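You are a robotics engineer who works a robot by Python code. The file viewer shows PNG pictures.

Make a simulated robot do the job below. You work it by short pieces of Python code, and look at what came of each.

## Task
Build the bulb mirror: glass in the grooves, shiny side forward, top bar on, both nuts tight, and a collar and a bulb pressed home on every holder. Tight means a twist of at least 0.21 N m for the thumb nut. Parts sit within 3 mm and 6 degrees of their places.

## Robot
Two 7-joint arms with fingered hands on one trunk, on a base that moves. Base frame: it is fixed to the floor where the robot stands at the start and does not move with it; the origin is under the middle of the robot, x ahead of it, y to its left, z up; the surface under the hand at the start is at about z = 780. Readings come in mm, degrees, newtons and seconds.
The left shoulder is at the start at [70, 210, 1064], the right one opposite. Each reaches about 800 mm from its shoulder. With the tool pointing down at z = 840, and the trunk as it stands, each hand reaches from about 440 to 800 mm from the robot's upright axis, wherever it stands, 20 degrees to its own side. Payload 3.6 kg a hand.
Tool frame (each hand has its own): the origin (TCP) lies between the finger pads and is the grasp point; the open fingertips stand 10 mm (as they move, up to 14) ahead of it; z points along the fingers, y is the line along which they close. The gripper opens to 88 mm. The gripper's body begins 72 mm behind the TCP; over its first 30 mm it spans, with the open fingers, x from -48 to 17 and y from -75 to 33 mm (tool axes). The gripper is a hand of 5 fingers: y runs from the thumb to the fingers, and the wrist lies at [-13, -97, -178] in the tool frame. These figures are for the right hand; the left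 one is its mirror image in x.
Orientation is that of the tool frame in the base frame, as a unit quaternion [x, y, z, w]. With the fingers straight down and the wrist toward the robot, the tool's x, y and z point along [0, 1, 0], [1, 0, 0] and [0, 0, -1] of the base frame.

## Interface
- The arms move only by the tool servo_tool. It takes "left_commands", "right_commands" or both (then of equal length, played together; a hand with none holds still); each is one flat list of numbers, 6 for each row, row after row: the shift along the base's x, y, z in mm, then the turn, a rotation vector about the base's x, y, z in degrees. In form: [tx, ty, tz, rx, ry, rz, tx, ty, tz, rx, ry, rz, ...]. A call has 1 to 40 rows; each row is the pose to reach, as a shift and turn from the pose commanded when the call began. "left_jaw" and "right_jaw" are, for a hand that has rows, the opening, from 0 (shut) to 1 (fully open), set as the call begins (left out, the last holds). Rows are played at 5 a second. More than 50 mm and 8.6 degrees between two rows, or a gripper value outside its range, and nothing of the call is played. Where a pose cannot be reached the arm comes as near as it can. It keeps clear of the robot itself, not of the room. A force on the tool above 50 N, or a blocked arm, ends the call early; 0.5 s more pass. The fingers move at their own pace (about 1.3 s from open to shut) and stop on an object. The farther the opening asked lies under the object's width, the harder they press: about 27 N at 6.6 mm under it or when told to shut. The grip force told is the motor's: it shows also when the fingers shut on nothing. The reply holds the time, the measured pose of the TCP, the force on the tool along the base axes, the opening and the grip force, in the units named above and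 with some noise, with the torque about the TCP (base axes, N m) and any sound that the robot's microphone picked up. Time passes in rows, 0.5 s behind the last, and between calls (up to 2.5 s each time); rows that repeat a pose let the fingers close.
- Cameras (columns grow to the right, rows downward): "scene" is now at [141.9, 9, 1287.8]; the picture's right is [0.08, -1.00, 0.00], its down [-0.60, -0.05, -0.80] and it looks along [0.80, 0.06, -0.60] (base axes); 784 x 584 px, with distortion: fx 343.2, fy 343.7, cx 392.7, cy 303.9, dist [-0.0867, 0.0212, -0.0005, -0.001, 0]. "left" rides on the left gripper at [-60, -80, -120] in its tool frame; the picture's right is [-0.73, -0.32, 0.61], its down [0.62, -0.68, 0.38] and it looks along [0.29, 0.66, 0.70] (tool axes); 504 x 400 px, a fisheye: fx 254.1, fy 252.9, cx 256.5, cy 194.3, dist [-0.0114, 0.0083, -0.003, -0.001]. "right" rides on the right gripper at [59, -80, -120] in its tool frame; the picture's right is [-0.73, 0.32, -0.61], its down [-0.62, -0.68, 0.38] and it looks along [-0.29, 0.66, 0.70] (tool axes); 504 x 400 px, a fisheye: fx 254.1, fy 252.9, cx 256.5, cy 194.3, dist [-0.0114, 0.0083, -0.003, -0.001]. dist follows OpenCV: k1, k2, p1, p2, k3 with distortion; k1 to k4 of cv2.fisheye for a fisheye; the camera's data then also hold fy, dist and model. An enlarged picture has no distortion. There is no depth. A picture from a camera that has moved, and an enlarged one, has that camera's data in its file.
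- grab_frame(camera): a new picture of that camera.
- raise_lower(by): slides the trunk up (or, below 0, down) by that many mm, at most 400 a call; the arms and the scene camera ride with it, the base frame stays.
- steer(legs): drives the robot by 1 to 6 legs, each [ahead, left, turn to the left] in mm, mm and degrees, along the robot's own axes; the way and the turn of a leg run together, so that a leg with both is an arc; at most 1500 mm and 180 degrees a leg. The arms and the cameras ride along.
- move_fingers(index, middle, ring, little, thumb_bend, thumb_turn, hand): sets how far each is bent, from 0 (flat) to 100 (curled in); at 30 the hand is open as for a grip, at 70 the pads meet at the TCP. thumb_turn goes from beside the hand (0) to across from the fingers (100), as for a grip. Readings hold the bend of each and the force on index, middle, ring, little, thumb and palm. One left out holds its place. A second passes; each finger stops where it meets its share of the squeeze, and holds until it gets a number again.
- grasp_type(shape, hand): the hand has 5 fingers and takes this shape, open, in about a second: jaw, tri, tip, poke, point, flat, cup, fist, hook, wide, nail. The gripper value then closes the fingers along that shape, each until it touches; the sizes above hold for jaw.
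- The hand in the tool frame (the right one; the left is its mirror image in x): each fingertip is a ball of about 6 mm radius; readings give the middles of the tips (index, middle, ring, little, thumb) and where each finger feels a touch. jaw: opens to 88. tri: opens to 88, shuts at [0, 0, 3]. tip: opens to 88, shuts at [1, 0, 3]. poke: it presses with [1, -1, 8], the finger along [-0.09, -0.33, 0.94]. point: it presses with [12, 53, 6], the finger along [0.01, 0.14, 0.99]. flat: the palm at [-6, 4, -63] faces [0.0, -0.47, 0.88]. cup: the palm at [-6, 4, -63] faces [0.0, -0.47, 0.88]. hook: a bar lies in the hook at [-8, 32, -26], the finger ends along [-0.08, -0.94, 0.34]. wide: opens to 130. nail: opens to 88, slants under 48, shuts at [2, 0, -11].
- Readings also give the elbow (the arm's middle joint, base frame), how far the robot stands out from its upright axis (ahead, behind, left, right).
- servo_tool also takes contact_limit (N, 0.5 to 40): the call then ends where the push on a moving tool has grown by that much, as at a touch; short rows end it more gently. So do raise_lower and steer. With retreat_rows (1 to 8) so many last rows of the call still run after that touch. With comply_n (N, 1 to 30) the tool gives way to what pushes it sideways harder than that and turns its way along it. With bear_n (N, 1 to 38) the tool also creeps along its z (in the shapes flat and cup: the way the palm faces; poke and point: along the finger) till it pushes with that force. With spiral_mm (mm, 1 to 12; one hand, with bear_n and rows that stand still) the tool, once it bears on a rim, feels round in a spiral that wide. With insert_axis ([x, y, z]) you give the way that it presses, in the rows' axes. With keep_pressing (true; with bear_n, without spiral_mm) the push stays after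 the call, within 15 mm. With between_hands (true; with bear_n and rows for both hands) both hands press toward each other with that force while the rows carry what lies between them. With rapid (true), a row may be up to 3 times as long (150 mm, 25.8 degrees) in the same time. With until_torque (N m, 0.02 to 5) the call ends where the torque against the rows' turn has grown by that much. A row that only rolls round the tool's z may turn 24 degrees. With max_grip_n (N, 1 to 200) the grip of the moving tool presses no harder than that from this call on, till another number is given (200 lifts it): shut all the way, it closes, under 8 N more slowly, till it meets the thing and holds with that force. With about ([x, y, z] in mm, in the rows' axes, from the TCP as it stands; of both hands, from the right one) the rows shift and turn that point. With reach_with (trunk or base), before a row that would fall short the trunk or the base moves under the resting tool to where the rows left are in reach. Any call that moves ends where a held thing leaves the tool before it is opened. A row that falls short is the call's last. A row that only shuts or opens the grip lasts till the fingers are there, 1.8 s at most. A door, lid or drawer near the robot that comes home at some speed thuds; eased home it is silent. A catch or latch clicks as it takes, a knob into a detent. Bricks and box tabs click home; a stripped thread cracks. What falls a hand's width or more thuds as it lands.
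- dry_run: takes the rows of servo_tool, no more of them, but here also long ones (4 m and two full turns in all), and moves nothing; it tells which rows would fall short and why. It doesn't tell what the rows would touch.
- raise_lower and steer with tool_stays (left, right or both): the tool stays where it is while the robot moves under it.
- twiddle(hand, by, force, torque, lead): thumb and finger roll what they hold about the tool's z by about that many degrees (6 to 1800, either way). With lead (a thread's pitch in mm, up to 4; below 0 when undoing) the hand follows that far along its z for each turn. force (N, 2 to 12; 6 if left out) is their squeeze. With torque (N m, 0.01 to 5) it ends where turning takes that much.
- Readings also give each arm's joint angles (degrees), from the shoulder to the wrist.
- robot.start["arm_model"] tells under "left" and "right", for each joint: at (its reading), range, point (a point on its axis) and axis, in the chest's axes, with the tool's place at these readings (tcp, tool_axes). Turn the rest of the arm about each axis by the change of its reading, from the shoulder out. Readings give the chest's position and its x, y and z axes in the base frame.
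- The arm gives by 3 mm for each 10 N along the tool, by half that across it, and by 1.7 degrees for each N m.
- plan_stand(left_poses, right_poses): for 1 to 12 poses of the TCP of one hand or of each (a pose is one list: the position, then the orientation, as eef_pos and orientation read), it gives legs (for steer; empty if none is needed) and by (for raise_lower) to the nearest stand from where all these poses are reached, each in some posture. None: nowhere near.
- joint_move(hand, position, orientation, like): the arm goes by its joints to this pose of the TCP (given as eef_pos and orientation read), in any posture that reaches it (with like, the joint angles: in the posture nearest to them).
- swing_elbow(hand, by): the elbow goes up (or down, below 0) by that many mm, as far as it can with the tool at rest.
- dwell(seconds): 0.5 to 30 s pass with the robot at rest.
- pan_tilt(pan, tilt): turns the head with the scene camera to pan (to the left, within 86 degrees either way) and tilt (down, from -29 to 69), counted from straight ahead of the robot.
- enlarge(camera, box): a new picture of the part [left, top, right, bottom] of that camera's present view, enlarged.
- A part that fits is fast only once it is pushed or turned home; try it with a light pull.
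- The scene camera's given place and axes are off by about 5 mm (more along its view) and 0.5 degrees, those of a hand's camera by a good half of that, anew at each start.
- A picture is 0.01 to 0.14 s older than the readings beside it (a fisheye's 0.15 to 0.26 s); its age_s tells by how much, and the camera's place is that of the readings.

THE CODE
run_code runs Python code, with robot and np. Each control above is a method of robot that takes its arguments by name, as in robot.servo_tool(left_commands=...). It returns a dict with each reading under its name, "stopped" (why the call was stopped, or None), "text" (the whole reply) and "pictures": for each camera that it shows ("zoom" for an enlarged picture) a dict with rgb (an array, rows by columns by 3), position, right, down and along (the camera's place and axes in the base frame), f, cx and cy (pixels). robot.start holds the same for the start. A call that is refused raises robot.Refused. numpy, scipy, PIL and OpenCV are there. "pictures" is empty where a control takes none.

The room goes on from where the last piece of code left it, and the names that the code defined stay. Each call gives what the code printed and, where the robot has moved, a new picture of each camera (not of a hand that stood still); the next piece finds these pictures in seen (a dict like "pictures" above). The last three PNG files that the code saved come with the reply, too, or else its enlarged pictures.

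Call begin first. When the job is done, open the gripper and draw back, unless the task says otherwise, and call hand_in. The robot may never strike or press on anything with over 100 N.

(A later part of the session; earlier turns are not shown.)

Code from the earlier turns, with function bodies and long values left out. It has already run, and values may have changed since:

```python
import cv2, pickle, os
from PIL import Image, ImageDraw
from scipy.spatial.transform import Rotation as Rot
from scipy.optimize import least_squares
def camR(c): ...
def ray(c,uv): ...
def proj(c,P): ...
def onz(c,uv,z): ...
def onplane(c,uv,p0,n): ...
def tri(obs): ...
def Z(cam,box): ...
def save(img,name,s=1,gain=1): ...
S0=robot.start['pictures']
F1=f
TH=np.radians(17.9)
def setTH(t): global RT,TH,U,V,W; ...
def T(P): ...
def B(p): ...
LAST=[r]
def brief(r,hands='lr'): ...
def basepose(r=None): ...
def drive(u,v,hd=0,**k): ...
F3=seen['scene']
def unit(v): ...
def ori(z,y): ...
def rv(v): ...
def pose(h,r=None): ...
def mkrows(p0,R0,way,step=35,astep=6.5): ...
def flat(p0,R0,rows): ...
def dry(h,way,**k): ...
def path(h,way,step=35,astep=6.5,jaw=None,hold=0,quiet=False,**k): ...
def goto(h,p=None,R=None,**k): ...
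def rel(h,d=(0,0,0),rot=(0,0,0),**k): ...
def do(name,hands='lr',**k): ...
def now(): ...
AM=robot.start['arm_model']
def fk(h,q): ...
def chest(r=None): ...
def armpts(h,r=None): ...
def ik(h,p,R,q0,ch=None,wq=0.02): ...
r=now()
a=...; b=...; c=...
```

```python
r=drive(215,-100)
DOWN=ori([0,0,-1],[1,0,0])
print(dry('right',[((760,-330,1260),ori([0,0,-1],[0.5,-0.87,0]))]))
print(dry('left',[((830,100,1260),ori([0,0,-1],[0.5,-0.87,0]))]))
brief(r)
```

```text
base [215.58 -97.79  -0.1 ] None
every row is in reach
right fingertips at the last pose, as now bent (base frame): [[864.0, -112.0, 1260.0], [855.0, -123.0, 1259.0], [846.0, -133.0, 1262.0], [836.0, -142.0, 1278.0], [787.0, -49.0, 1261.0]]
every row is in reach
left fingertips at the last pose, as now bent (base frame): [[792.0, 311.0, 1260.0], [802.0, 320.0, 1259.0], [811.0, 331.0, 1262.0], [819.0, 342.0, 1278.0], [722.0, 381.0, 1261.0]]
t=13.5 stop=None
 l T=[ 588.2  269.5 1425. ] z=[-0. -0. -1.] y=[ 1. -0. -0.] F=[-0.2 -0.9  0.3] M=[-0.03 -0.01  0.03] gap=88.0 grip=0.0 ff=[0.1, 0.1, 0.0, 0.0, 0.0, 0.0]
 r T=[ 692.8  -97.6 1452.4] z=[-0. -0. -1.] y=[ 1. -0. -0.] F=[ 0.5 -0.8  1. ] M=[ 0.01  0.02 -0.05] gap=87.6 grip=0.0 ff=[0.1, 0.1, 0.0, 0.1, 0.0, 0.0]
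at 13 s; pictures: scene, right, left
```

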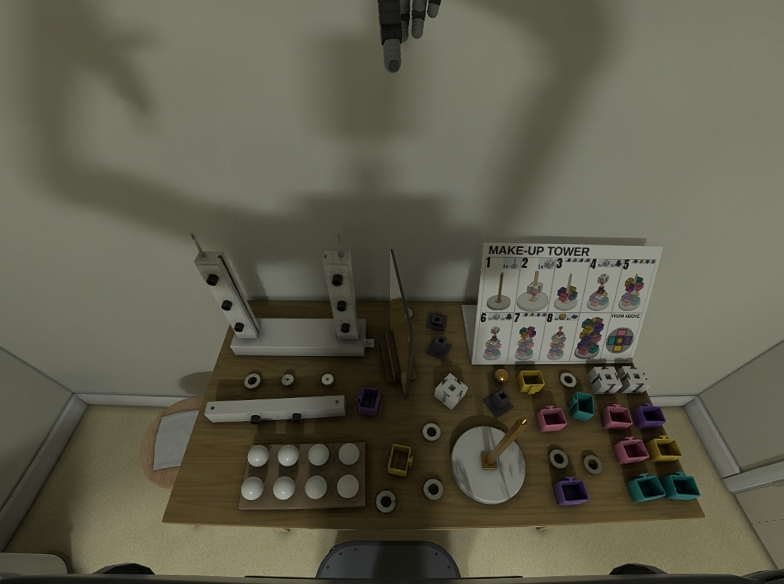

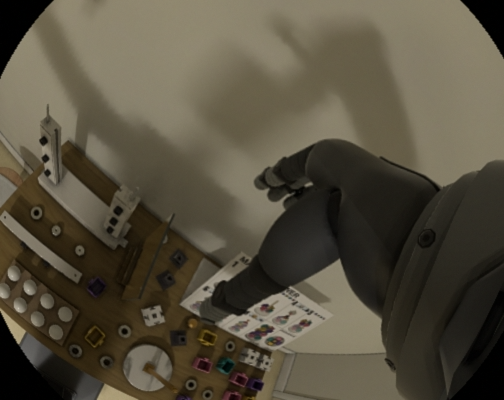

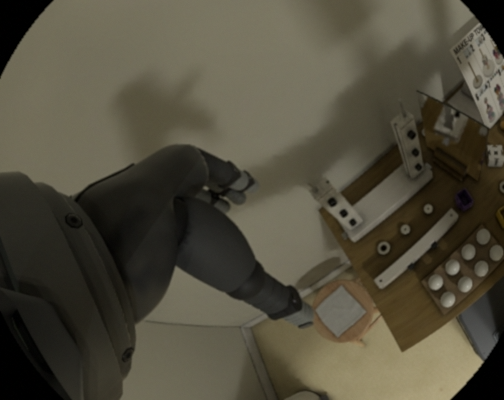

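```python
CAL=[]
def keep(c,name,tag=''):
    c=dict(c); c['cam']=name; c['tag']=tag; c['r']={k:v for k,v in LAST[0].items() if k not in('pictures','text')}; CAL.append(c); return c
def G(name,tag=''): return keep(robot.grab_frame(camera=name)['pictures'][name],name,tag)
def ZZ(name,box,tag=''): return keep(Z(name,box),name,tag)
F4=G('scene')
a=ZZ('scene',[350,240,500,410]); save(a,'a',gain=1.6)
r=goto('right',(780,-300,1260),ori([0,0,-1],[0.3,-0.95,0]))
print(r['right_joint angles'])
```

```text
t=16.4 stop=None
 r T=[ 780.5 -302.2 1260.7] z=[ 0.01  0.   -1.  ] y=[ 0.31 -0.95  0.  ] F=[ 0.5  0.3 -0.6] M=[-0.03  0.01  0.  ] gap=87.8 grip=0.3 ff=[0.1, 0.0, 0.1, 0.1, 0.1, 0.0]
 {"right joints allow a turn about the tool's z of": [0.0, -170.0]}
[141.3, 12.5, -147.5, 87.2, 112.3, -80.1, 117.1]
at 16 s; pictures: scene, right, a.png
```

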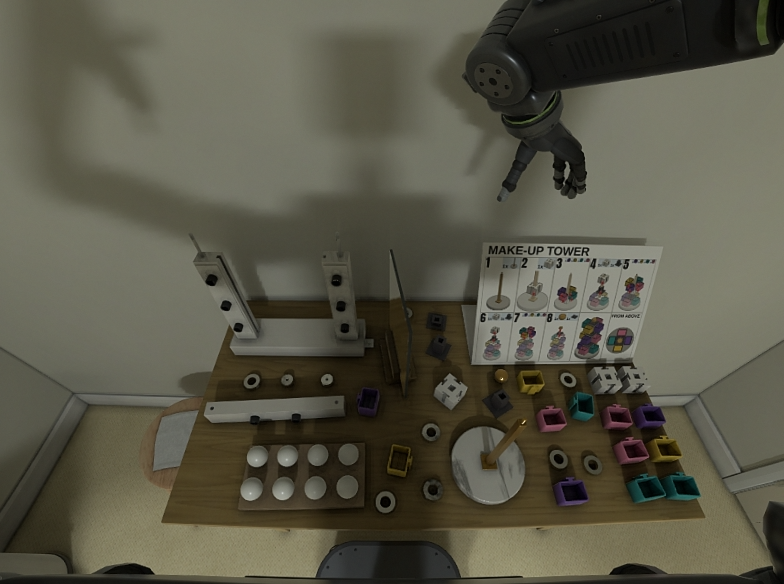

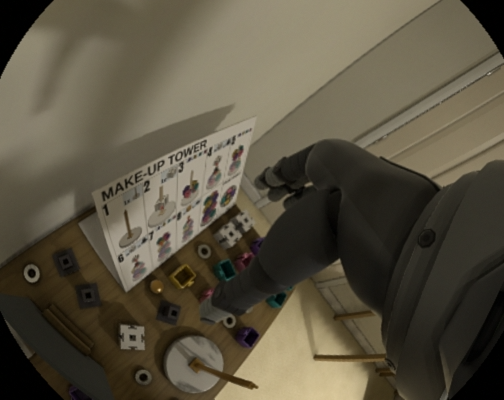

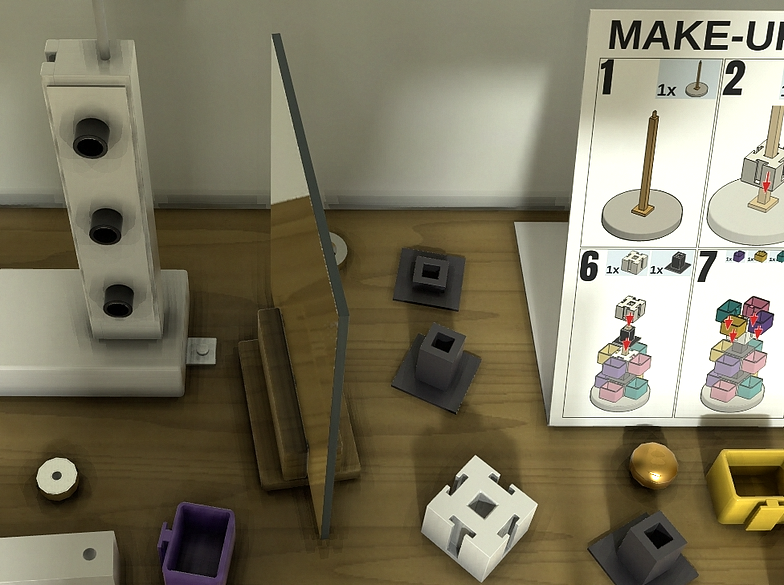

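```python
G('right');ZZ('right',[70,100,270,300],'card');ZZ('right',[0,220,180,400],'tab')
ZZ('scene',[460,230,680,395],'card')
r=goto('right',(600,-350,1260),DOWN)
r=do('raise_lower',by=80)
def jm(h,p,R,like=None):
    k=dict(hand=h,position=[float(x) for x in B(p)],orientation=[float(x) for x in Rot.from_matrix(RT@R).as_quat()])
    if like is not None: k['like']=[float(x) for x in like]
    r=robot.joint_move(**k); brief(r,h[0]); print(r[h+'_joint angles']); return r
print(chest())
for h,p in [('right',(640,-350,1200)),('left',(640,150,1230))]:
    print(h,LAST[0][h+'_joint angles'])
    q,e,pts=ik(h,p,DOWN,np.array([50,30,0,70,0,-60,0.]));print(q,e,pts[3],pts[5])
```

```text
t=20.1 stop=None
 r T=[ 598.3 -350.2 1261.6] z=[ 0.   -0.01 -1.  ] y=[ 1. -0.  0.] F=[ 1.2 -0.9  0.6] M=[ 0.02 -0.02  0.  ] gap=87.8 grip=0.0 ff=[0.1, 0.0, 0.1, 0.0, 0.0, 0.0]
 {"right joints allow a turn about the tool's z of": [40.0, -110.0]}
t=21.7 stop=None
 l T=[ 589.3  267.  1505.3] z=[-0. -0. -1.] y=[ 1. -0. -0.] F=[0.4 0.5 1. ] M=[-0.02 -0.03  0.02] gap=88.0 grip=0.1 ff=[0.0, 0.1, 0.1, 0.1, 0.0, 0.0]
 r T=[ 598.2 -349.5 1342.2] z=[ 0.   -0.01 -1.  ] y=[ 1. -0.  0.] F=[ 0.4 -0.4 -0.9] M=[-0.03 -0.01  0.02] gap=87.8 grip=0.0 ff=[0.0, 0.0, 0.0, 0.0, 0.1, 0.0]
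(array([ 219.75,  -94.62, 1393.4 ]), array([[ 1.,  0.,  0.],
       [-0.,  1.,  0.],
       [-0., -0.,  1.]]))
right [154.3, 78.1, -125.3, 141.7, 86.3, -80.7, 62.0]
[ 41.19  73.6  -40.78 139.46  51.47 -81.    59.11] 0.05461518831112942 [ 372.59 -595.42 1328.73] [ 543.1  -362.67 1377.73]
left [24.1, 119.1, 14.9, 110.2, 116.9, -80.7, 25.2]
[ 64.5   75.79 -59.23 139.98  57.92 -81.    62.87] 0.09716315105219954 [ 385.18  405.29 1364.69] [ 543.11  162.67 1407.86]
at 22 s; pictures: scene, right, left, 035_zoom.png, 036_zoom.png, 037_zoom.png
```

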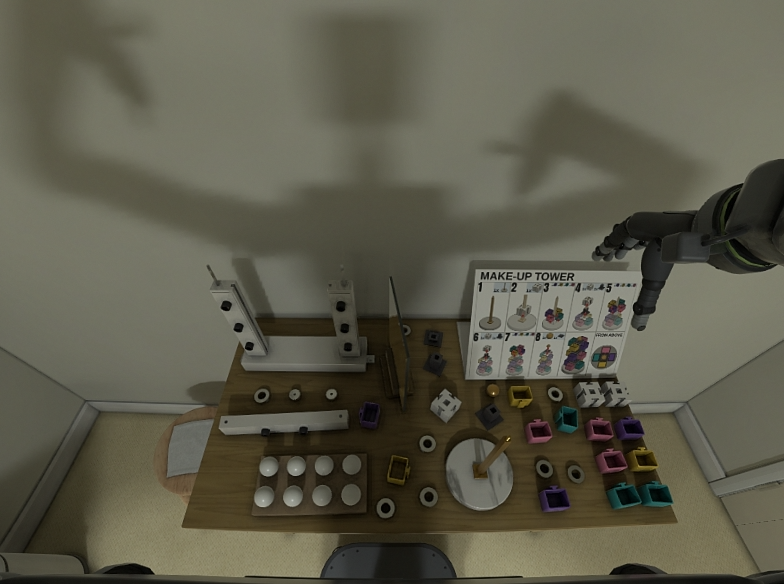

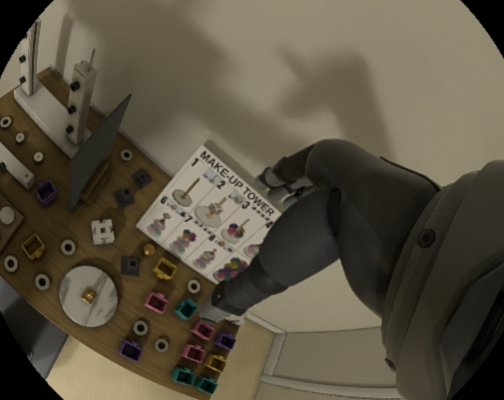

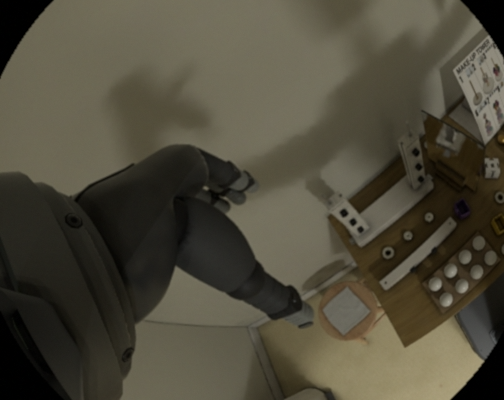

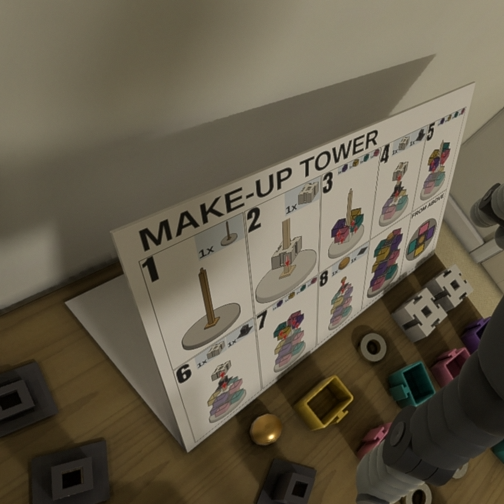

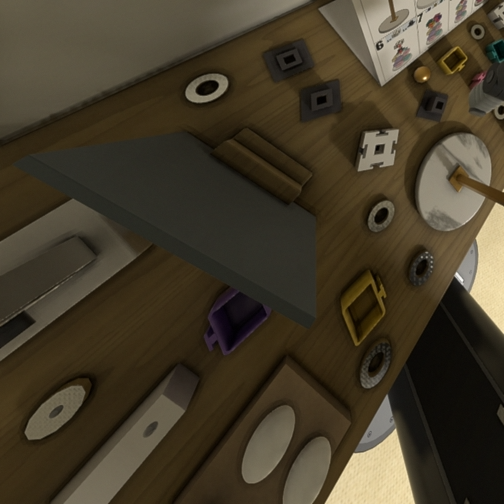

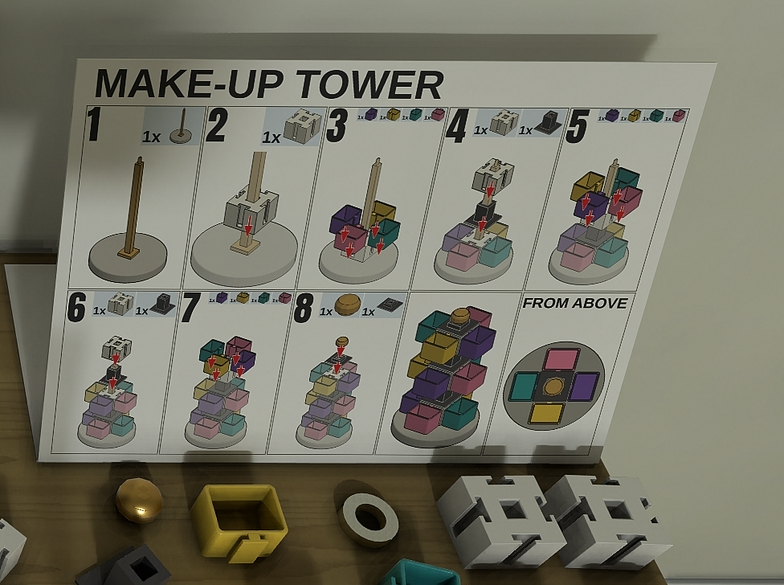

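```python
def tiny(): Image.fromarray(np.zeros((8,8,3),np.uint8)).save('t.png')
SZ={'scene':(784,584),'left':(504,400),'right':(504,400)}
def zoomat(name,P,rad,tag='',base=None,minpx=None):
    c=base or robot.grab_frame(camera=name)['pictures'][name]
    Pb=B(P); uv=proj(c,Pb); d=np.linalg.norm(Pb-c['position']); h=rad/d*c['f']
    w,hh=SZ[name]; h=max(h,minpx or (w/12))
    hy=h*(0.745 if name=='scene' else 1)
    box=[max(0,uv[0]-h),max(0,uv[1]-hy),min(w,uv[0]+h),min(hh,uv[1]+hy)]
    if box[2]-box[0]<20 or box[3]-box[1]<20: return None
    return ZZ(name,box,tag)
CARD=(800,-490,900)
def calshot(name):
    now(); c=G(name)
    zoomat(name,CARD,230 if name=='scene' else 200,'card',c)
    zoomat(name,(540,-150,785),150,'tab',c)
    if name=='scene':
        zoomat(name,(820,135,950),260,'frame',c); zoomat(name,(620,170,790),200,'tab',c)
calshot('right'); calshot('scene')
for p,R in [((640,-520,1200),ori([0,0,-1],[0.8,0.6,0])),((620,-480,1150),ori([0.5,0,-0.87],[1,0.2,0.5])),((640,-330,1150),ori([0.4,-0.3,-0.87],[0.8,-0.6,0.5])),((660,-560,1130),ori([0.7,0.3,-0.6],[0.3,-0.6,0.3])),((700,-400,1180),ori([0,0,-1],[1,-0.3,0]))]:
    r=goto('right',p,R)
    if r['stopped']: break
    calshot('right')
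r=goto('right',(560,-520,1200),DOWN)
tiny()
```

```text
t=25.5 stop=None
 r T=[ 641.1 -522.9 1198.8] z=[-0. -0. -1.] y=[ 0.8  0.6 -0. ] F=[-0.3  1.7 -0.5] M=[0.02 0.   0.  ] gap=87.8 grip=0.0 ff=[0.1, 0.1, 0.0, 0.0, 0.0, 0.0]
 {"right joints allow a turn about the tool's z of": [70.0, -50.0]}
t=28.6 stop=None
 r T=[ 620.2 -477.8 1150.6] z=[ 0.5   0.01 -0.87] y=[0.85 0.18 0.49] F=[-0.4 -0.2 -0.2] M=[ 0.02  0.03 -0.02] gap=87.8 grip=0.0 ff=[0.1, 0.1, 0.0, 0.0, 0.0, 0.0]
 {"right joints allow a turn about the tool's z of": [10.0, -10.0]}
t=30.2 stop=None
 r T=[ 626.5 -431.8 1151.5] z=[ 0.49 -0.11 -0.86] y=[ 0.86 -0.06  0.5 ] F=[ 0.4 -0.  -0.8] M=[-0.03 -0.02  0.  ] gap=87.8 grip=0.1 ff=[0.0, 0.0, 0.1, 0.0, 0.0, 0.1]
 {'right hand out of reach, approached as far as the arm can': 'row 3 (row 3: joint 3, 4 at its end (1 is at the shoulder); short by 8.0 mm and 2.0 degrees)', "right joints allow a turn about the tool's z of": [0.0, -50.0]}
t=33.1 stop=None
 r T=[ 659.3 -556.3 1129.3] z=[ 0.73  0.31 -0.61] y=[ 0.57 -0.77  0.29] F=[-0.3  0.2 -0.3] M=[0.02 0.02 0.01] gap=87.8 grip=0.0 ff=[0.0, 0.0, 0.0, 0.0, 0.1, 0.0]
 {"right joints allow a turn about the tool's z of": [130.0, -10.0]}
t=36.1 stop=None
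 r T=[ 699.3 -399.1 1178.3] z=[ 0. -0. -1.] y=[ 0.96 -0.29  0.  ] F=[-0.4  0.1 -0.1] M=[-0.03 -0.03 -0.03] gap=87.8 grip=0.0 ff=[0.0, 0.0, 0.0, 0.0, 0.1, 0.1]
 {"right joints allow a turn about the tool's z of": [60.0, -140.0]}
t=38.3 stop=None
 r T=[ 559.2 -519.7 1200.2] z=[ 0.01 -0.   -1.  ] y=[1.   0.   0.01] F=[ 0.7 -0.8 -0.3] M=[-0.    0.03 -0.02] gap=87.8 grip=0.1 ff=[0.0, 0.0, 0.0, 0.0, 0.1, 0.0]
 {"right joints allow a turn about the tool's z of": [40.0, -80.0]}
at 38 s; pictures: scene, right, t.png
```

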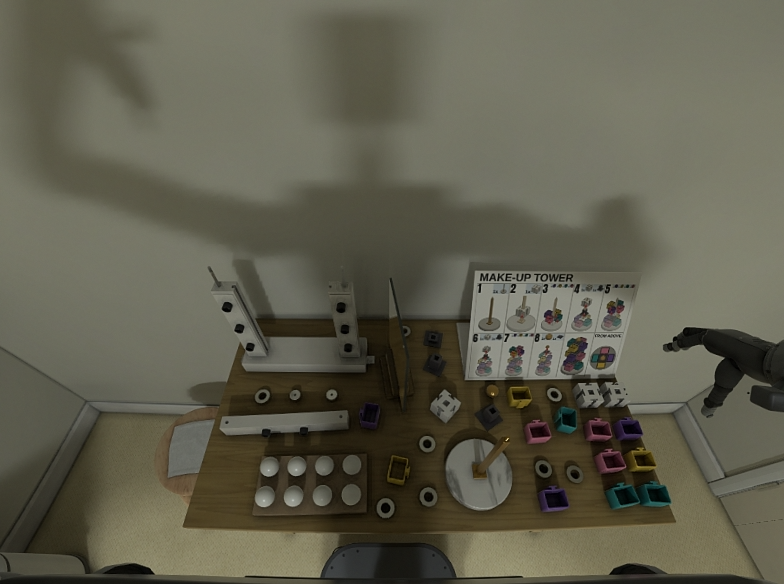

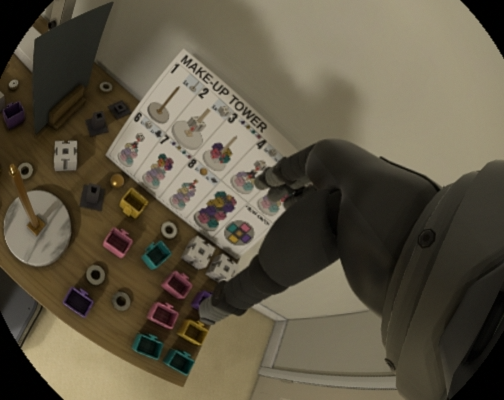

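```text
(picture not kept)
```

```python
def short(r): return [k+': '+str(v) for k,v in r.items() if 'out of reach' in k]
def path(h,way,step=35,astep=6.5,jaw=None,hold=0,quiet=False,**k):
    p0,R0=pose(h); rows=mkrows(p0,R0,way,step,astep); rows+=[rows[-1]]*hold
    while rows:
        ch,rows=rows[:40],rows[40:]
        a={h+'_commands':flat(p0,R0,ch)}
        if jaw is not None: a[h+'_jaw']=float(jaw)
        r=robot.servo_tool(**a,**k); LAST[0]=r
        if short(r) and not r['stopped']: r['stopped']='short'
        if r['stopped']: break
        p0,R0=ch[-1]
    if not quiet or r['stopped']: brief(r,h[0])
    return r
def brief(r,hands='lr'):
    LAST[0]=r
    s='t=%.1f stop=%s'%(r['t'],r['stopped'])
    for h in ['left','right']:
        if h[0] in hands:
            R=RT.T@Rot.from_quat(r[h+'_orientation']).as_matrix()
            f3=lambda v:'[%.3f %.3f %.3f]'%tuple(v)
            s+='\n %s T=%s z=%s y=%s F=%s M=%s gap=%s grip=%s ff=%s q=%s'%(h[0],np.round(T(r[h+'_eef_pos']),1),f3(R[:,2]),f3(R[:,1]),np.round(T(r[h+'_contact_force']),1),np.round(T(r[h+'_ft_torque']),2),r[h+'_finger_gap'],r[h+'_gripper_force'],r[h+'_finger forces'],[int(round(x)) for x in r[h+'_joint angles']])
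    ex={k:v for k,v in r.items() if k not in robot.start and 'allow a turn' not in k}
    if ex: s+='\n '+str(ex)
    print(s); return r
def jm(h,p,R,like=None):
    k=dict(hand=h,position=[float(x) for x in B(p)],orientation=[float(x) for x in Rot.from_matrix(RT@R).as_quat()])
    if like is not None: k['like']=[float(x) for x in like]
    r=robot.joint_move(**k); brief(r,h[0]); return r
for p,R in [((700,0,1300),ori([0,0,-1],[0.7,-0.7,0])),((700,-200,1220),ori([0,0,-1],[0.3,-0.95,0])),((720,-260,1200),ori([0.3,-0.3,-0.9],[0.6,-0.6,0.4])),((700,-260,1200),ori([0.6,-0.5,-0.6],[0.2,-0.9,0.1])),((740,-280,1200),ori([0,0,-1],[0.8,-0.6,0]))]:
    r=goto('left',p,R)
    if r['stopped']: break
    calshot('left')
tiny()
```

```text
t=41.8 stop=None
 l T=[ 701.1    2.  1301.5] z=[-0.000 0.002 -1.000] y=[0.711 -0.704 -0.002] F=[-0.6  0.5  0.1] M=[ 0.04 -0.03  0.02] gap=88.0 grip=0.1 ff=[0.0, 0.0, 0.1, 0.0, 0.0, 0.0] q=[-41, 140, 46, 117, 106, -33, 21]
t=43.6 stop=short
 l T=[ 699.6  -92.3 1262.3] z=[0.002 0.000 -1.000] y=[0.528 -0.849 0.001] F=[ 0.9 -0.2 -0.8] M=[-0.03  0.01 -0.02] gap=88.0 grip=0.0 ff=[0.0, 0.0, 0.0, 0.1, 0.1, 0.0] q=[-66, 147, 69, 111, 94, -41, 21]
 {'left hand out of reach, approached as far as the arm can': 'row 4 (row 4: joint 1, 2 at its end (1 is at the shoulder); short by 22.0 mm and 3.0 degrees)'}
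at 44 s; pictures: scene, left, t.png
```

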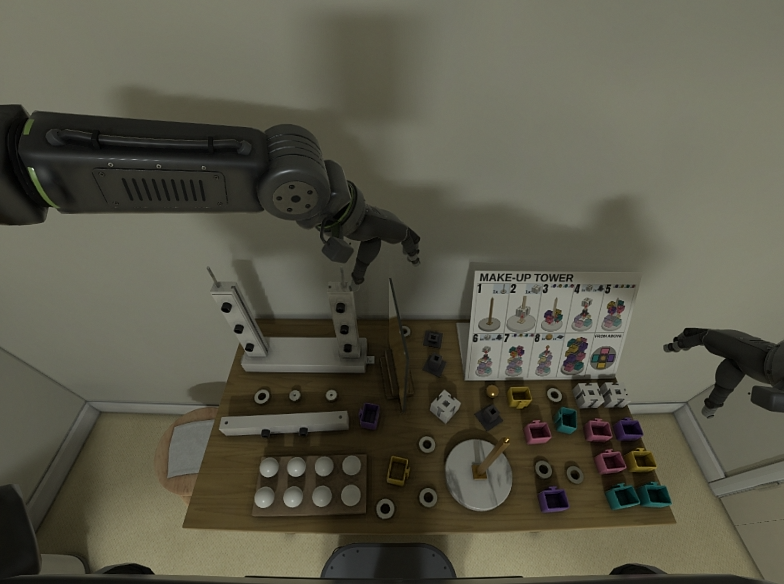

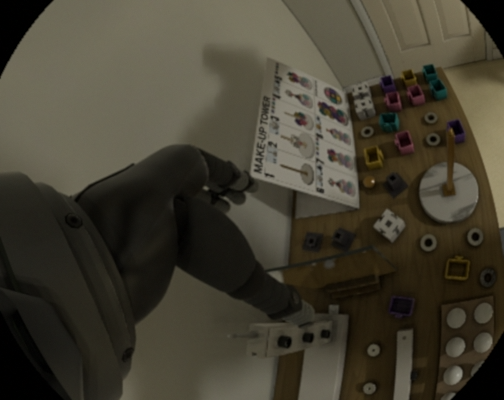

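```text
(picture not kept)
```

```python
calshot('left')
r=goto('left',(600,300,1300),DOWN)
for h,p in [('left',(600,330,1230)),('right',(600,-520,1200))]:
    q,e,pts=ik(h,p,DOWN,np.array([50,30,0,70,0,-60,0.]));print(q,e,pts[3],pts[5])
    try: jm(h,p,DOWN,q)
    except robot.Refused as ex: print('refused',ex)
tiny()
```

```text
t=47.9 stop=None
 l T=[ 601.6  292.5 1303.9] z=[0.004 -0.002 -1.000] y=[1.000 -0.003 0.004] F=[ 0.6  0.  -0.1] M=[-0.03  0.02  0.  ] gap=88.0 grip=0.1 ff=[0.1, 0.0, 0.0, 0.1, 0.0, 0.0] q=[-47, 76, 71, 132, 80, -81, 29]
[-29.97  62.41  48.9  128.34  68.93 -81.    16.36] 0.033975428928074695 [ 244.22  397.02 1282.61] [ 503.09  342.58 1407.89]
t=49.1 stop=None
 l T=[ 599.1  329.  1230. ] z=[0.000 0.000 -1.000] y=[1.000 -0.003 0.000] F=[-0.  -0.1  0.2] M=[ 0.02 -0.02  0.01] gap=88.0 grip=0.1 ff=[0.0, 0.1, 0.1, 0.0, 0.0, 0.0] q=[-36, 64, 53, 129, 71, -78, 18]
[-25.94  57.35  42.49 128.66  63.53 -81.    14.  ] 0.026932230651435952 [ 241.62 -576.45 1253.78] [ 503.09 -532.57 1377.68]
t=52.9 stop=None
 r T=[ 600.1 -519.4 1199. ] z=[-0.002 0.006 -1.000] y=[1.000 0.001 -0.002] F=[ 0.3  0.1 -0.3] M=[-0.02  0.02 -0.01] gap=87.8 grip=0.1 ff=[0.0, 0.0, 0.0, 0.1, 0.1, 0.1] q=[-43, 65, 52, 128, 68, -70, 18]
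at 53 s; pictures: scene, right, left, t.png
```

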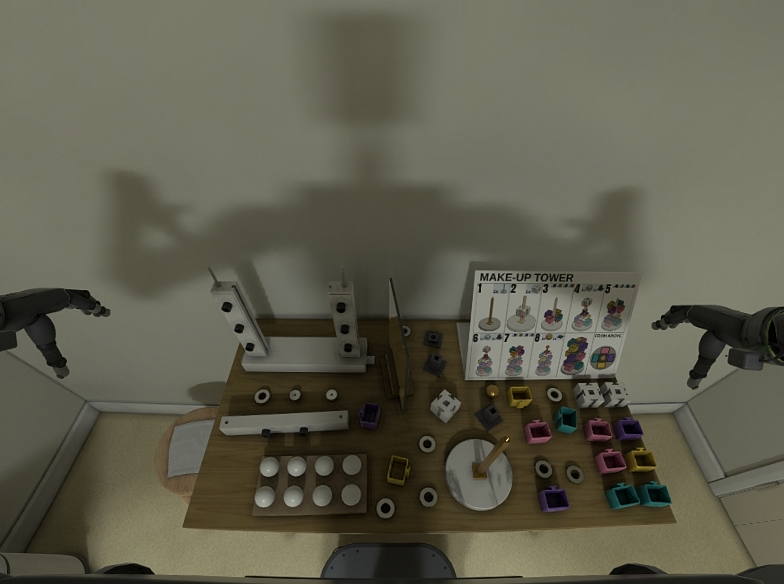

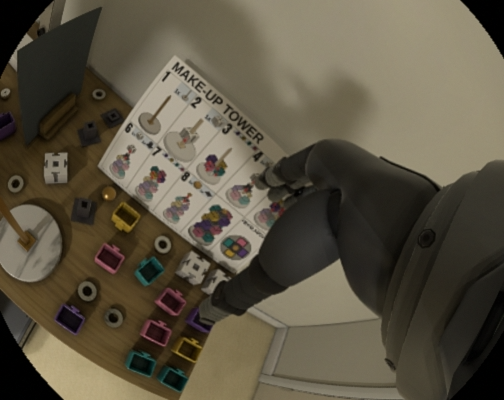

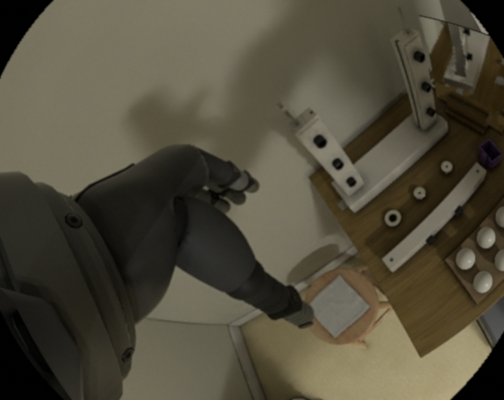

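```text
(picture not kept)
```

```python
calshot('scene')
r=drive(200,-520)
calshot('scene'); calshot('left')
for p,R in [((700,-250,1200),ori([0,0,-1],[0.5,-0.87,0])),((720,-330,1170),ori([0.4,-0.2,-0.9],[0.7,-0.5,0.4])),((720,-330,1170),ori([0.7,-0.3,-0.6],[0.2,-0.9,0.1])),((720,-420,1170),ori([0,0,-1],[1,0,0])),((720,-380,1170),ori([0.6,0.1,-0.8],[0.8,0.3,0.6]))]:
    r=goto('left',p,R)
    if r['stopped']: continue
    calshot('left')
r=goto('left',(600,-100,1230),DOWN)
for pan,tilt in [(25,45),(-15,60),(10,35),(0,50)]:
    LAST[0]=robot.pan_tilt(pan=pan,tilt=tilt); calshot('scene')
tiny();print(len(CAL))
```

```text
base [ 207.53 -516.07    0.2 ] None
t=60.0 stop=None
 l T=[ 701.8 -248.3 1203.4] z=[-0.002 -0.002 -1.000] y=[0.495 -0.869 0.001] F=[-0.8  0.2  0.3] M=[-0.01 -0.03 -0.02] gap=88.0 grip=0.0 ff=[0.0, 0.1, 0.0, 0.1, 0.0, 0.0] q=[-56, 116, 43, 104, 127, -42, -44]
t=62.3 stop=None
 l T=[ 719.3 -331.5 1169.6] z=[0.397 -0.198 -0.896] y=[0.734 -0.518 0.439] F=[ 0.   0.  -0.2] M=[-0.03 -0.   -0.01] gap=88.0 grip=0.2 ff=[0.1, 0.0, 0.1, 0.0, 0.1, 0.0] q=[-50, 141, 11, 124, 140, 36, -30]
t=65.0 stop=None
 l T=[ 723.4 -329.8 1169.1] z=[0.722 -0.313 -0.616] y=[-0.070 -0.920 0.385] F=[-0.9  0.5 -1.3] M=[-0.02 -0.03 -0.01] gap=88.0 grip=0.0 ff=[0.0, 0.0, 0.0, 0.1, 0.0, 0.1] q=[-57, 134, 11, 112, 82, 42, -36]
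t=68.1 stop=short
 l T=[ 719.5 -373.1 1168.4] z=[0.467 -0.016 -0.884] y=[0.673 -0.642 0.367] F=[ 0.2 -0.1  0.1] M=[-0.01 -0.03  0.  ] gap=88.0 grip=0.1 ff=[0.0, 0.0, 0.0, 0.0, 0.0, 0.0] q=[-54, 146, 21, 127, 163, 42, -59]
 {'left hand out of reach, approached as far as the arm can': 'row 8 (row 8: joint 2, 5 at its end (1 is at the shoulder); short by 4.0 mm and 3.0 degrees)'}
t=68.6 stop=short
 l T=[ 720.7 -372.5 1168.7] z=[0.482 -0.017 -0.876] y=[0.695 -0.602 0.394] F=[ 0.  -0.2  1. ] M=[ 0.    0.01 -0.01] gap=88.0 grip=0.0 ff=[0.0, 0.0, 0.0, 0.0, 0.0, 0.0] q=[-55, 146, 21, 128, 164, 45, -59]
 {'left hand out of reach, approached as far as the arm can': 'row 1 (row 1: joint 2, 5 at its end (1 is at the shoulder); short by 2.0 mm and 3.0 degrees)'}
t=71.2 stop=None
 l T=[ 599.   -98.3 1230.4] z=[-0.004 -0.001 -1.000] y=[1.000 0.001 -0.004] F=[0.7 0.1 0.3] M=[ 0.03 -0.04  0.02] gap=88.0 grip=0.1 ff=[0.1, 0.0, 0.0, 0.0, 0.1, 0.0] q=[-4, 144, -35, 128, 156, 0, -25]
72
at 78 s; pictures: scene, right, left, t.png
```

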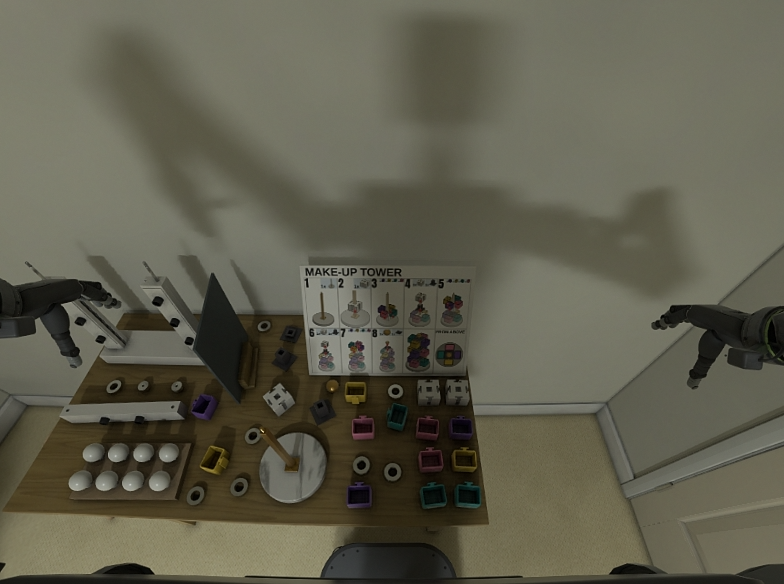

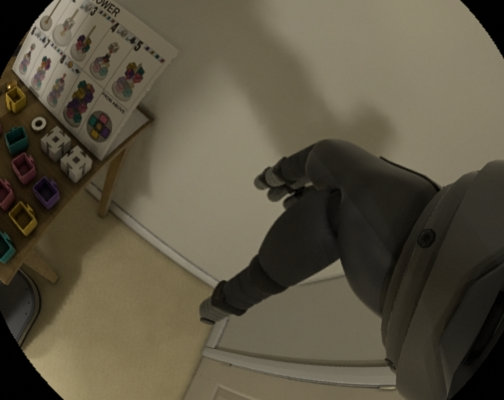

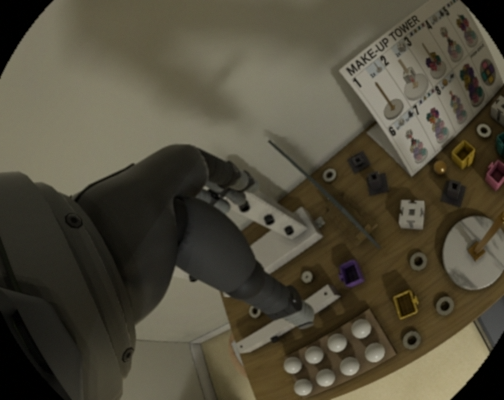

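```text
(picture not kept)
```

```python
cards=[c for c in CAL if c['tag']=='card']
print(len(cards),[c['cam'][0] for c in cards])
# card corners from raw scene views F4 and the present
Fn=seen['scene']
cc=[tri([(F4,a),(Fn,b),(F3,c)])[0] for a,b,c in [((483,242),(302,266),(547,225)),((662,246),(473,265),(711,231)),((471,364),(310,375),(529,341))]]
print(T(cc))
o=cc[0]; ex=unit(cc[1]-cc[0]); ey=unit(cc[2]-cc[0]); ey=unit(ey-ex*(ey@ex)); sc=2.5
Wd=int(np.linalg.norm(cc[1]-cc[0])*sc); Hd=int(np.linalg.norm(cc[2]-cc[0])*sc)
gx,gy=np.meshgrid(np.arange(Wd),np.arange(Hd)); PP=o+gx[...,None]/sc*ex+gy[...,None]/sc*ey
def warp(c,PP):
    uv=proj(c,PP.reshape(-1,3)).reshape(PP.shape[:2]+(2,)).astype(np.float32)
    return cv2.remap(c['rgb'],uv[...,0],uv[...,1],cv2.INTER_CUBIC),uv
ws=[warp(c,PP) for c in cards]
th=[cv2.resize(w[0],(240,170)) for w in ws]; th+=[th[0]*0]*((-len(th))%5)
save(np.vstack([np.hstack(th[i:i+5]) for i in range(0,len(th),5)]),'a',gain=1.4)
```

```text
21 ['r', 's', 'r', 's', 'r', 'r', 'r', 'r', 'r', 'l', 'l', 's', 's', 'l', 'l', 'l', 'l', 's', 's', 's', 's']
[[ 932.81 -292.81 1027.68]
 [ 921.01 -702.64 1036.79]
 [ 776.28 -288.66  772.  ]]
at 78 s; pictures: a.png
```

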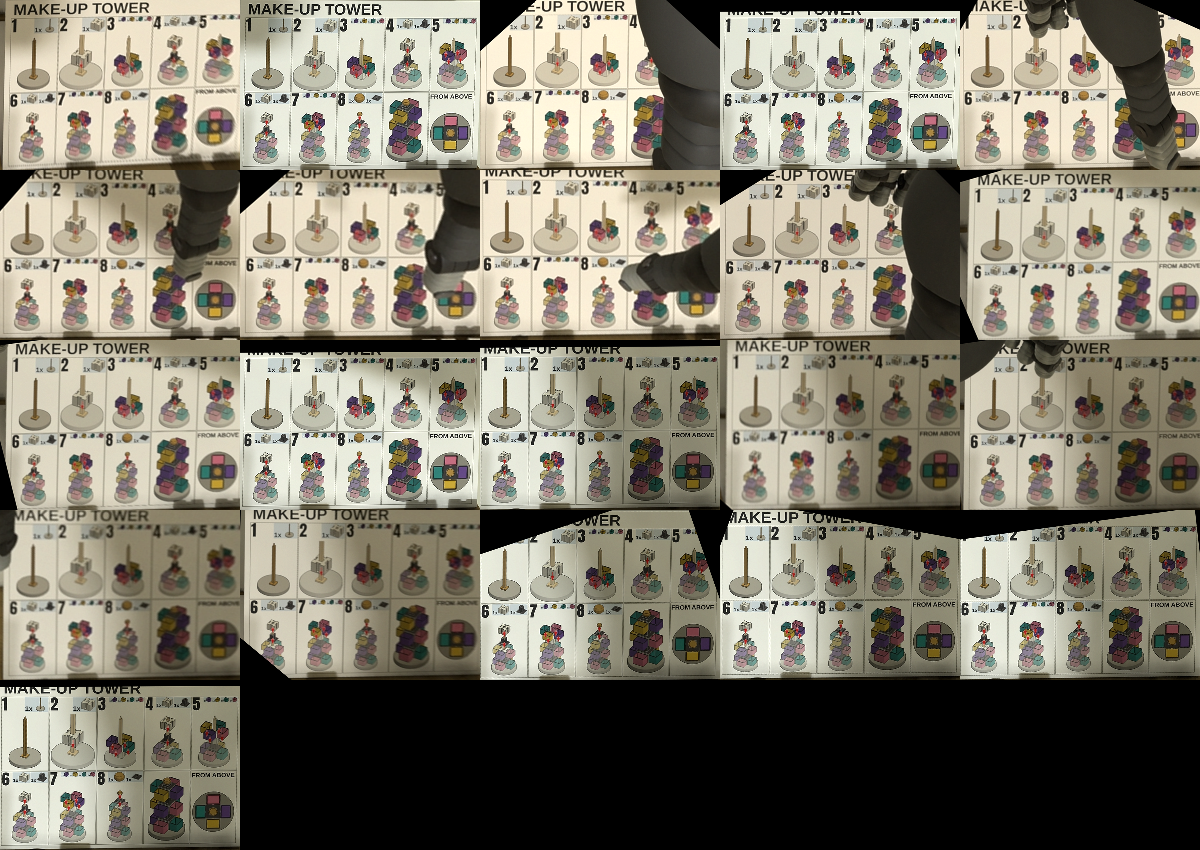

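```python
def gray(a): return cv2.cvtColor(a,cv2.COLOR_RGB2GRAY).astype(np.float32)
ref=gray(ws[1][0]); refb=cv2.GaussianBlur(ref,(0,0),1.2)
pts=cv2.goodFeaturesToTrack(refb,70,0.02,55,blockSize=15)[:,0].astype(int)
hw=28;sr=50
pts=[p for p in pts if hw+2<p[0]<Wd-hw-2 and hw+2<p[1]<Hd-hw-30]
def subpk(m):
    _,mx,_,(x,y)=cv2.minMaxLoc(m)
    if not(0<x<m.shape[1]-1 and 0<y<m.shape[0]-1): return None,0
    dx=(m[y,x-1]-m[y,x+1])/(2*(m[y,x-1]-2*mx+m[y,x+1])); dy=(m[y-1,x]-m[y+1,x])/(2*(m[y-1,x]-2*mx+m[y+1,x]))
    return np.array([x+dx,y+dy]),mx
OBS=[]
for i,(c,w) in enumerate(zip(cards,ws)):
    g=cv2.copyMakeBorder(cv2.GaussianBlur(gray(w[0]),(0,0),1.0),100,100,100,100,0); ob=[]
    for j,p in enumerate(pts):
        t=refb[p[1]-hw:p[1]+hw+1,p[0]-hw:p[0]+hw+1]
        s_=g[p[1]+100-hw-sr:p[1]+100+hw+sr+1,p[0]+100-hw-sr:p[0]+100+hw+sr+1]
        q,mx=subpk(cv2.matchTemplate(s_,t,cv2.TM_CCOEFF_NORMED))
        if mx>0.85: ob.append((j,p+q-sr))
    Hh,inl=cv2.findHomography(np.array([pts[j] for j,_ in ob],float),np.array([q for _,q in ob]),cv2.RANSAC,1.5)
    for (j,q),ok in zip(ob,inl[:,0]):
        if ok: OBS.append((i,j,ray(c,proj(c,o+q[0]/sc*ex+q[1]/sc*ey))@camR(c)))
print(len(pts),len(OBS),np.bincount([x[0] for x in OBS]))
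oi=np.array([x[0] for x in OBS]);oj=np.array([x[1] for x in OBS]);od=np.array([x[2] for x in OBS])
CI={'scene':0,'left':1,'right':2}; ci=np.array([CI[c['cam']] for c in cards])
stand=np.array([0 if basepose(c['r'])[1]>-300 else 1 for c in cards])
Rc=np.array([Rot.from_matrix(camR(c)).as_matrix() for c in cards]); pc=np.array([c['position'] for c in cards])
P0=np.array([o+p[0]/sc*ex+p[1]/sc*ey for p in pts]); n=len(cards)
def res(x,ws_=1e-1,sp=0.3,sa=0.04):
    m=x[:18].reshape(3,6); st=x[18:21]; e=x[21:21+6*n].reshape(n,6); P=P0+x[21+6*n:].reshape(-1,3)
    d=m[ci]+e
    R=Rc@Rot.from_rotvec(np.radians(d[:,3:])).as_matrix(); p=pc+np.einsum('nij,nj->ni',Rc,d[:,:3])
    Rs=rv([0,0,st[2]]); c0=B([207,-516,0])
    R=np.where(stand[:,None,None]==1,Rs@R,R); p=np.where(stand[:,None]==1,(p-c0)@Rs.T+c0+[st[0],st[1],0],p)
    q=np.einsum('nji,nj->ni',R[oi],P[oj]-p[oi]); q/=np.linalg.norm(q,axis=1,keepdims=True)
    return np.r_[((q-od)/0.0004).ravel(),(m/np.array([[5,5,8,.5,.5,.5],[3,3,4,.3,.3,.3],[3,3,4,.3,.3,.3]])).ravel(),st*ws_*np.array([1,1,10]),(e/np.array([sp]*3+[sa]*3)).ravel()]
x0=np.zeros(21+6*n+3*len(P0))
for w_ in [0.1,100]:
    s=least_squares(res,x0,args=(w_,),max_nfev=15,x_scale='jac'); x=s.x
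    cov=np.linalg.pinv(s.jac.T@s.jac)
    print('cost',s.cost,'rms mrad',np.sqrt(np.mean(s.fun[:3*len(od)]**2)*1.5)*0.4); print(x[:18].reshape(3,6)); print('sd',np.sqrt(np.diag(cov))[:18].reshape(3,6)); print('stand',x[18:21]); print('per-image rms',x[21:21+6*n].reshape(n,6).std(0))
tiny()
```

```text
65 1168 [62 65 42 61 41 49 48 52 45 61 60 61 60 60 57 54 59 55 59 56 61]
cost 179.2656317946073 rms mrad 0.12250650092062237
[[ 3.46 -7.84 -7.14 -0.17  0.34 -0.26]
 [-3.64  0.18 -1.34  0.12 -0.17 -0.02]
 [ 2.52  2.68 -2.3   0.25  0.15 -0.1 ]]
sd [[0.45 0.55 0.57 0.04 0.03 0.03]
 [0.37 0.33 0.38 0.04 0.03 0.03]
 [0.32 0.29 0.35 0.03 0.03 0.03]]
stand [-0.3   0.33  0.02]
per-image rms [0.34 0.21 0.35 0.04 0.04 0.04]
cost 182.42434323395017 rms mrad 0.12275160340299299
[[ 3.36 -7.95 -7.69 -0.17  0.32 -0.27]
 [-3.9   0.37 -1.78  0.1  -0.17 -0.02]
 [ 2.7   2.57 -2.44  0.25  0.15 -0.1 ]]
sd [[0.43 0.55 0.52 0.04 0.03 0.03]
 [0.35 0.3  0.33 0.03 0.03 0.03]
 [0.3  0.28 0.34 0.03 0.03 0.03]]
stand [-0.  0.  0.]
per-image rms [0.34 0.24 0.36 0.04 0.04 0.04]
at 78 s; pictures: t.png
```

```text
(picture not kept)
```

```python
MNT=x[:18].reshape(3,6).copy()
def fix(c,name=None):
    name=name or c['cam']; m=MNT[CI[name]]; R=Rot.from_matrix(camR(c)).as_matrix()
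    p=np.array(c['position'])+R@m[:3]; R=RT.T@R@rv(m[3:])
    d=dict(c); d.update(position=T(p),right=R[:,0],down=R[:,1],along=R[:,2],cam=name,fixed=True); return d
IM=[]
def rd(): return {k:v for k,v in LAST[0].items() if k not in('pictures','text')}
def grab(name):
    c=fix(robot.grab_frame(camera=name)['pictures'][name],name); c['r']=rd(); return c
def zbox(name,box,tag=''):
    c=fix(Z(name,box),name); c['r']=rd(); c['tag']=tag; c['id']=len(IM); IM.append(c); return c
def zat(name,P,rad,tag='',base=None):
    c=base or grab(name)
    P=np.array(P,float); uv=proj(c,P); d=np.linalg.norm(P-c['position'])
    if (P-c['position'])@c['along']<0: return None
    w,hh=SZ[name]; h=max(rad/d*c['f'],w/14); hy=h*(0.745 if name=='scene' else 1)
    box=[max(0,uv[0]-h),max(0,uv[1]-hy),min(w,uv[0]+h),min(hh,uv[1]+hy)]
    if box[2]-box[0]<20 or box[3]-box[1]<20 or not(0<uv[0]<w and 0<uv[1]<hh): return None
    return zbox(name,box,tag)
def view(c,P,rad,n=400,up=(0,0,1)):
    "re-project picture c to a pinhole that looks straight at P; half-width rad mm at P"
    P=np.array(P,float); a=unit(P-c['position']); d=np.linalg.norm(P-c['position'])
    upv=np.array(up,float)
    r_=unit(np.cross(a,upv)); dn=np.cross(a,r_); f=n/2*d/rad
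    gx,gy=np.meshgrid(np.arange(n),np.arange(n)); D=a+((gx-n/2)/f)[...,None]*r_+((gy-n/2)/f)[...,None]*dn
    img,_=warp(c,c['position']+D*d)
    return dict(rgb=img,position=c['position'],right=r_,down=dn,along=a,f=f,cx=n/2,cy=n/2,cam=c['cam'],r=c.get('r'),fixed=True)
def autog(img,p=99.5):
    return np.clip(img.astype(float)*min(3,245/max(1,np.percentile(img,p))),0,255).astype(np.uint8)
def draw(c,curves=(),pts=(),col=(255,0,0),auto=True):
    im=np.ascontiguousarray(autog(c['rgb']) if auto else c['rgb'].copy())
    for cv in curves:
        uv=proj(c,cv); cv2.polylines(im,[np.round(uv*16).astype(np.int32)],False,col,1,cv2.LINE_AA,4)
    for p in pts:
        uv=proj(c,p); cv2.circle(im,tuple(int(x) for x in np.round(uv*16)),32,(0,255,0),-1,cv2.LINE_AA,4)
    return im
def sheet(ims,name='a',cols=3):
    ims=[autog(i['rgb']) if isinstance(i,dict) else i for i in ims]
    H=max(i.shape[0] for i in ims);Wd=max(i.shape[1] for i in ims)
    ims=[cv2.copyMakeBorder(i,0,H-i.shape[0],0,Wd-i.shape[1],0) for i in ims]
    cols=min(cols,len(ims)); ims+=[ims[0]*0]*((-len(ims))%cols)
    save(np.vstack([np.hstack(ims[i:i+cols]) for i in range(0,len(ims),cols)]),name)
def circ(c,n,r,N=60):
    n=unit(n); a=unit(np.cross(n,[0.3,0.9,0.2])); b=np.cross(n,a); t=np.linspace(0,2*np.pi,N+1)
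    return np.array(c)+r*(np.cos(t)[:,None]*a+np.sin(t)[:,None]*b)
F4f=fix(F4); Fnf=fix(Fn,'scene'); F3f=fix(F3,'scene')
COL={}
for nme,a,b in [('c1',(252,380),(114,385)),('c2',(431,431),(254,435)),('c3',(433,488),(240,485)),('c4',(386,501),(196,493)),('c5',(558,458),(362,464)),('c6',(592,463),(392,471)),('c7',(568,379),(395,390)),('n1',(288,379),(144,385)),('n2',(327,378),(177,386))]:
    COL[nme],e=tri([(F4f,a),(Fnf,b)]); print(nme,COL[nme],e)
COL['c8']=onz(Fnf,(264,325),COL['c2'][2]);print(COL['c8'])
def survey():
    now(); b=grab('scene')
    for k,p in COL.items(): zat('scene',p,60,k,b)
    for k,p,rad in [('topL',(830,260,1090),90),('topR',(830,10,1090),90),('lowL',(810,260,900),140),('lowR',(810,10,900),140),('gl',(760,-120,930),230),('bar',(640,165,800),190),('tray',(520,140,810),170)]: zat('scene',p,rad,k,b)
i0=len(IM); survey()
r=drive(215,-200); survey()
r=drive(215,130); r=robot.pan_tilt(pan=0,tilt=50); survey()
print([(c['id'],c['tag']) for c in IM])
sheet([c for c in IM if c['tag'] in('topL','topR')][-2:],'a',2)
```

```text
c1 [727.05 233.53 788.55] [1.07 1.07]
c2 [ 609.17 -185.93  783.71] [0.14 0.14]
c3 [ 494.22 -182.13  786.67] [1.09 1.09]
c4 [471.88 -89.42 790.67] [2.49 2.49]
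c5 [ 546.16 -451.74  785.94] [0.5 0.5]
c6 [ 531.26 -520.34  790.47] [0.5 0.5]
c7 [ 727.31 -527.33  793.22] [0.78 0.78]
n1 [729.48 146.25 790.61] [0.48 0.48]
n2 [731.47  53.23 790.42] [1.26 1.26]
[ 938.66 -134.    783.71]
base [ 210.6  -191.61   -0.1 ] None
base [213.34 115.21   1.  ] None
[(0, 'c1'), (1, 'c2'), (2, 'c3'), (3, 'c4'), (4, 'c5'), (5, 'c6'), (6, 'c7'), (7, 'n1'), (8, 'n2'), (9, 'c8'), (10, 'topL'), (11, 'topR'), (12, 'lowL'), (13, 'lowR'), (14, 'gl'), (15, 'bar'), (16, 'tray'), (17, 'c1'), (18, 'c2'), (19, 'c3'), (20, 'c4'), (21, 'c5'), (22, 'c6'), (23, 'c7'), (24, 'n1'), (25, 'n2'), (26, 'c8'), (27, 'topL'), (28, 'topR'), (29, 'lowL'), (30, 'lowR'), (31, 'gl'), (32, 'bar'), (33, 'tray'), (34, 'c1'), (35, 'c2'), (36, 'c3'), (37, 'c4'), (38, 'c5'), (39, 'c6'), (40, 'c7'), (41, 'n1'), (42, 'n2'), (43, 'c8'), (44, 'topL'), (45, 'topR'), (46, 'lowL'), (47, 'lowR'), (48, 'gl'), (49, 'bar'), (50, 'tray')]
at 86 s; pictures: scene, right, left, a.png
```

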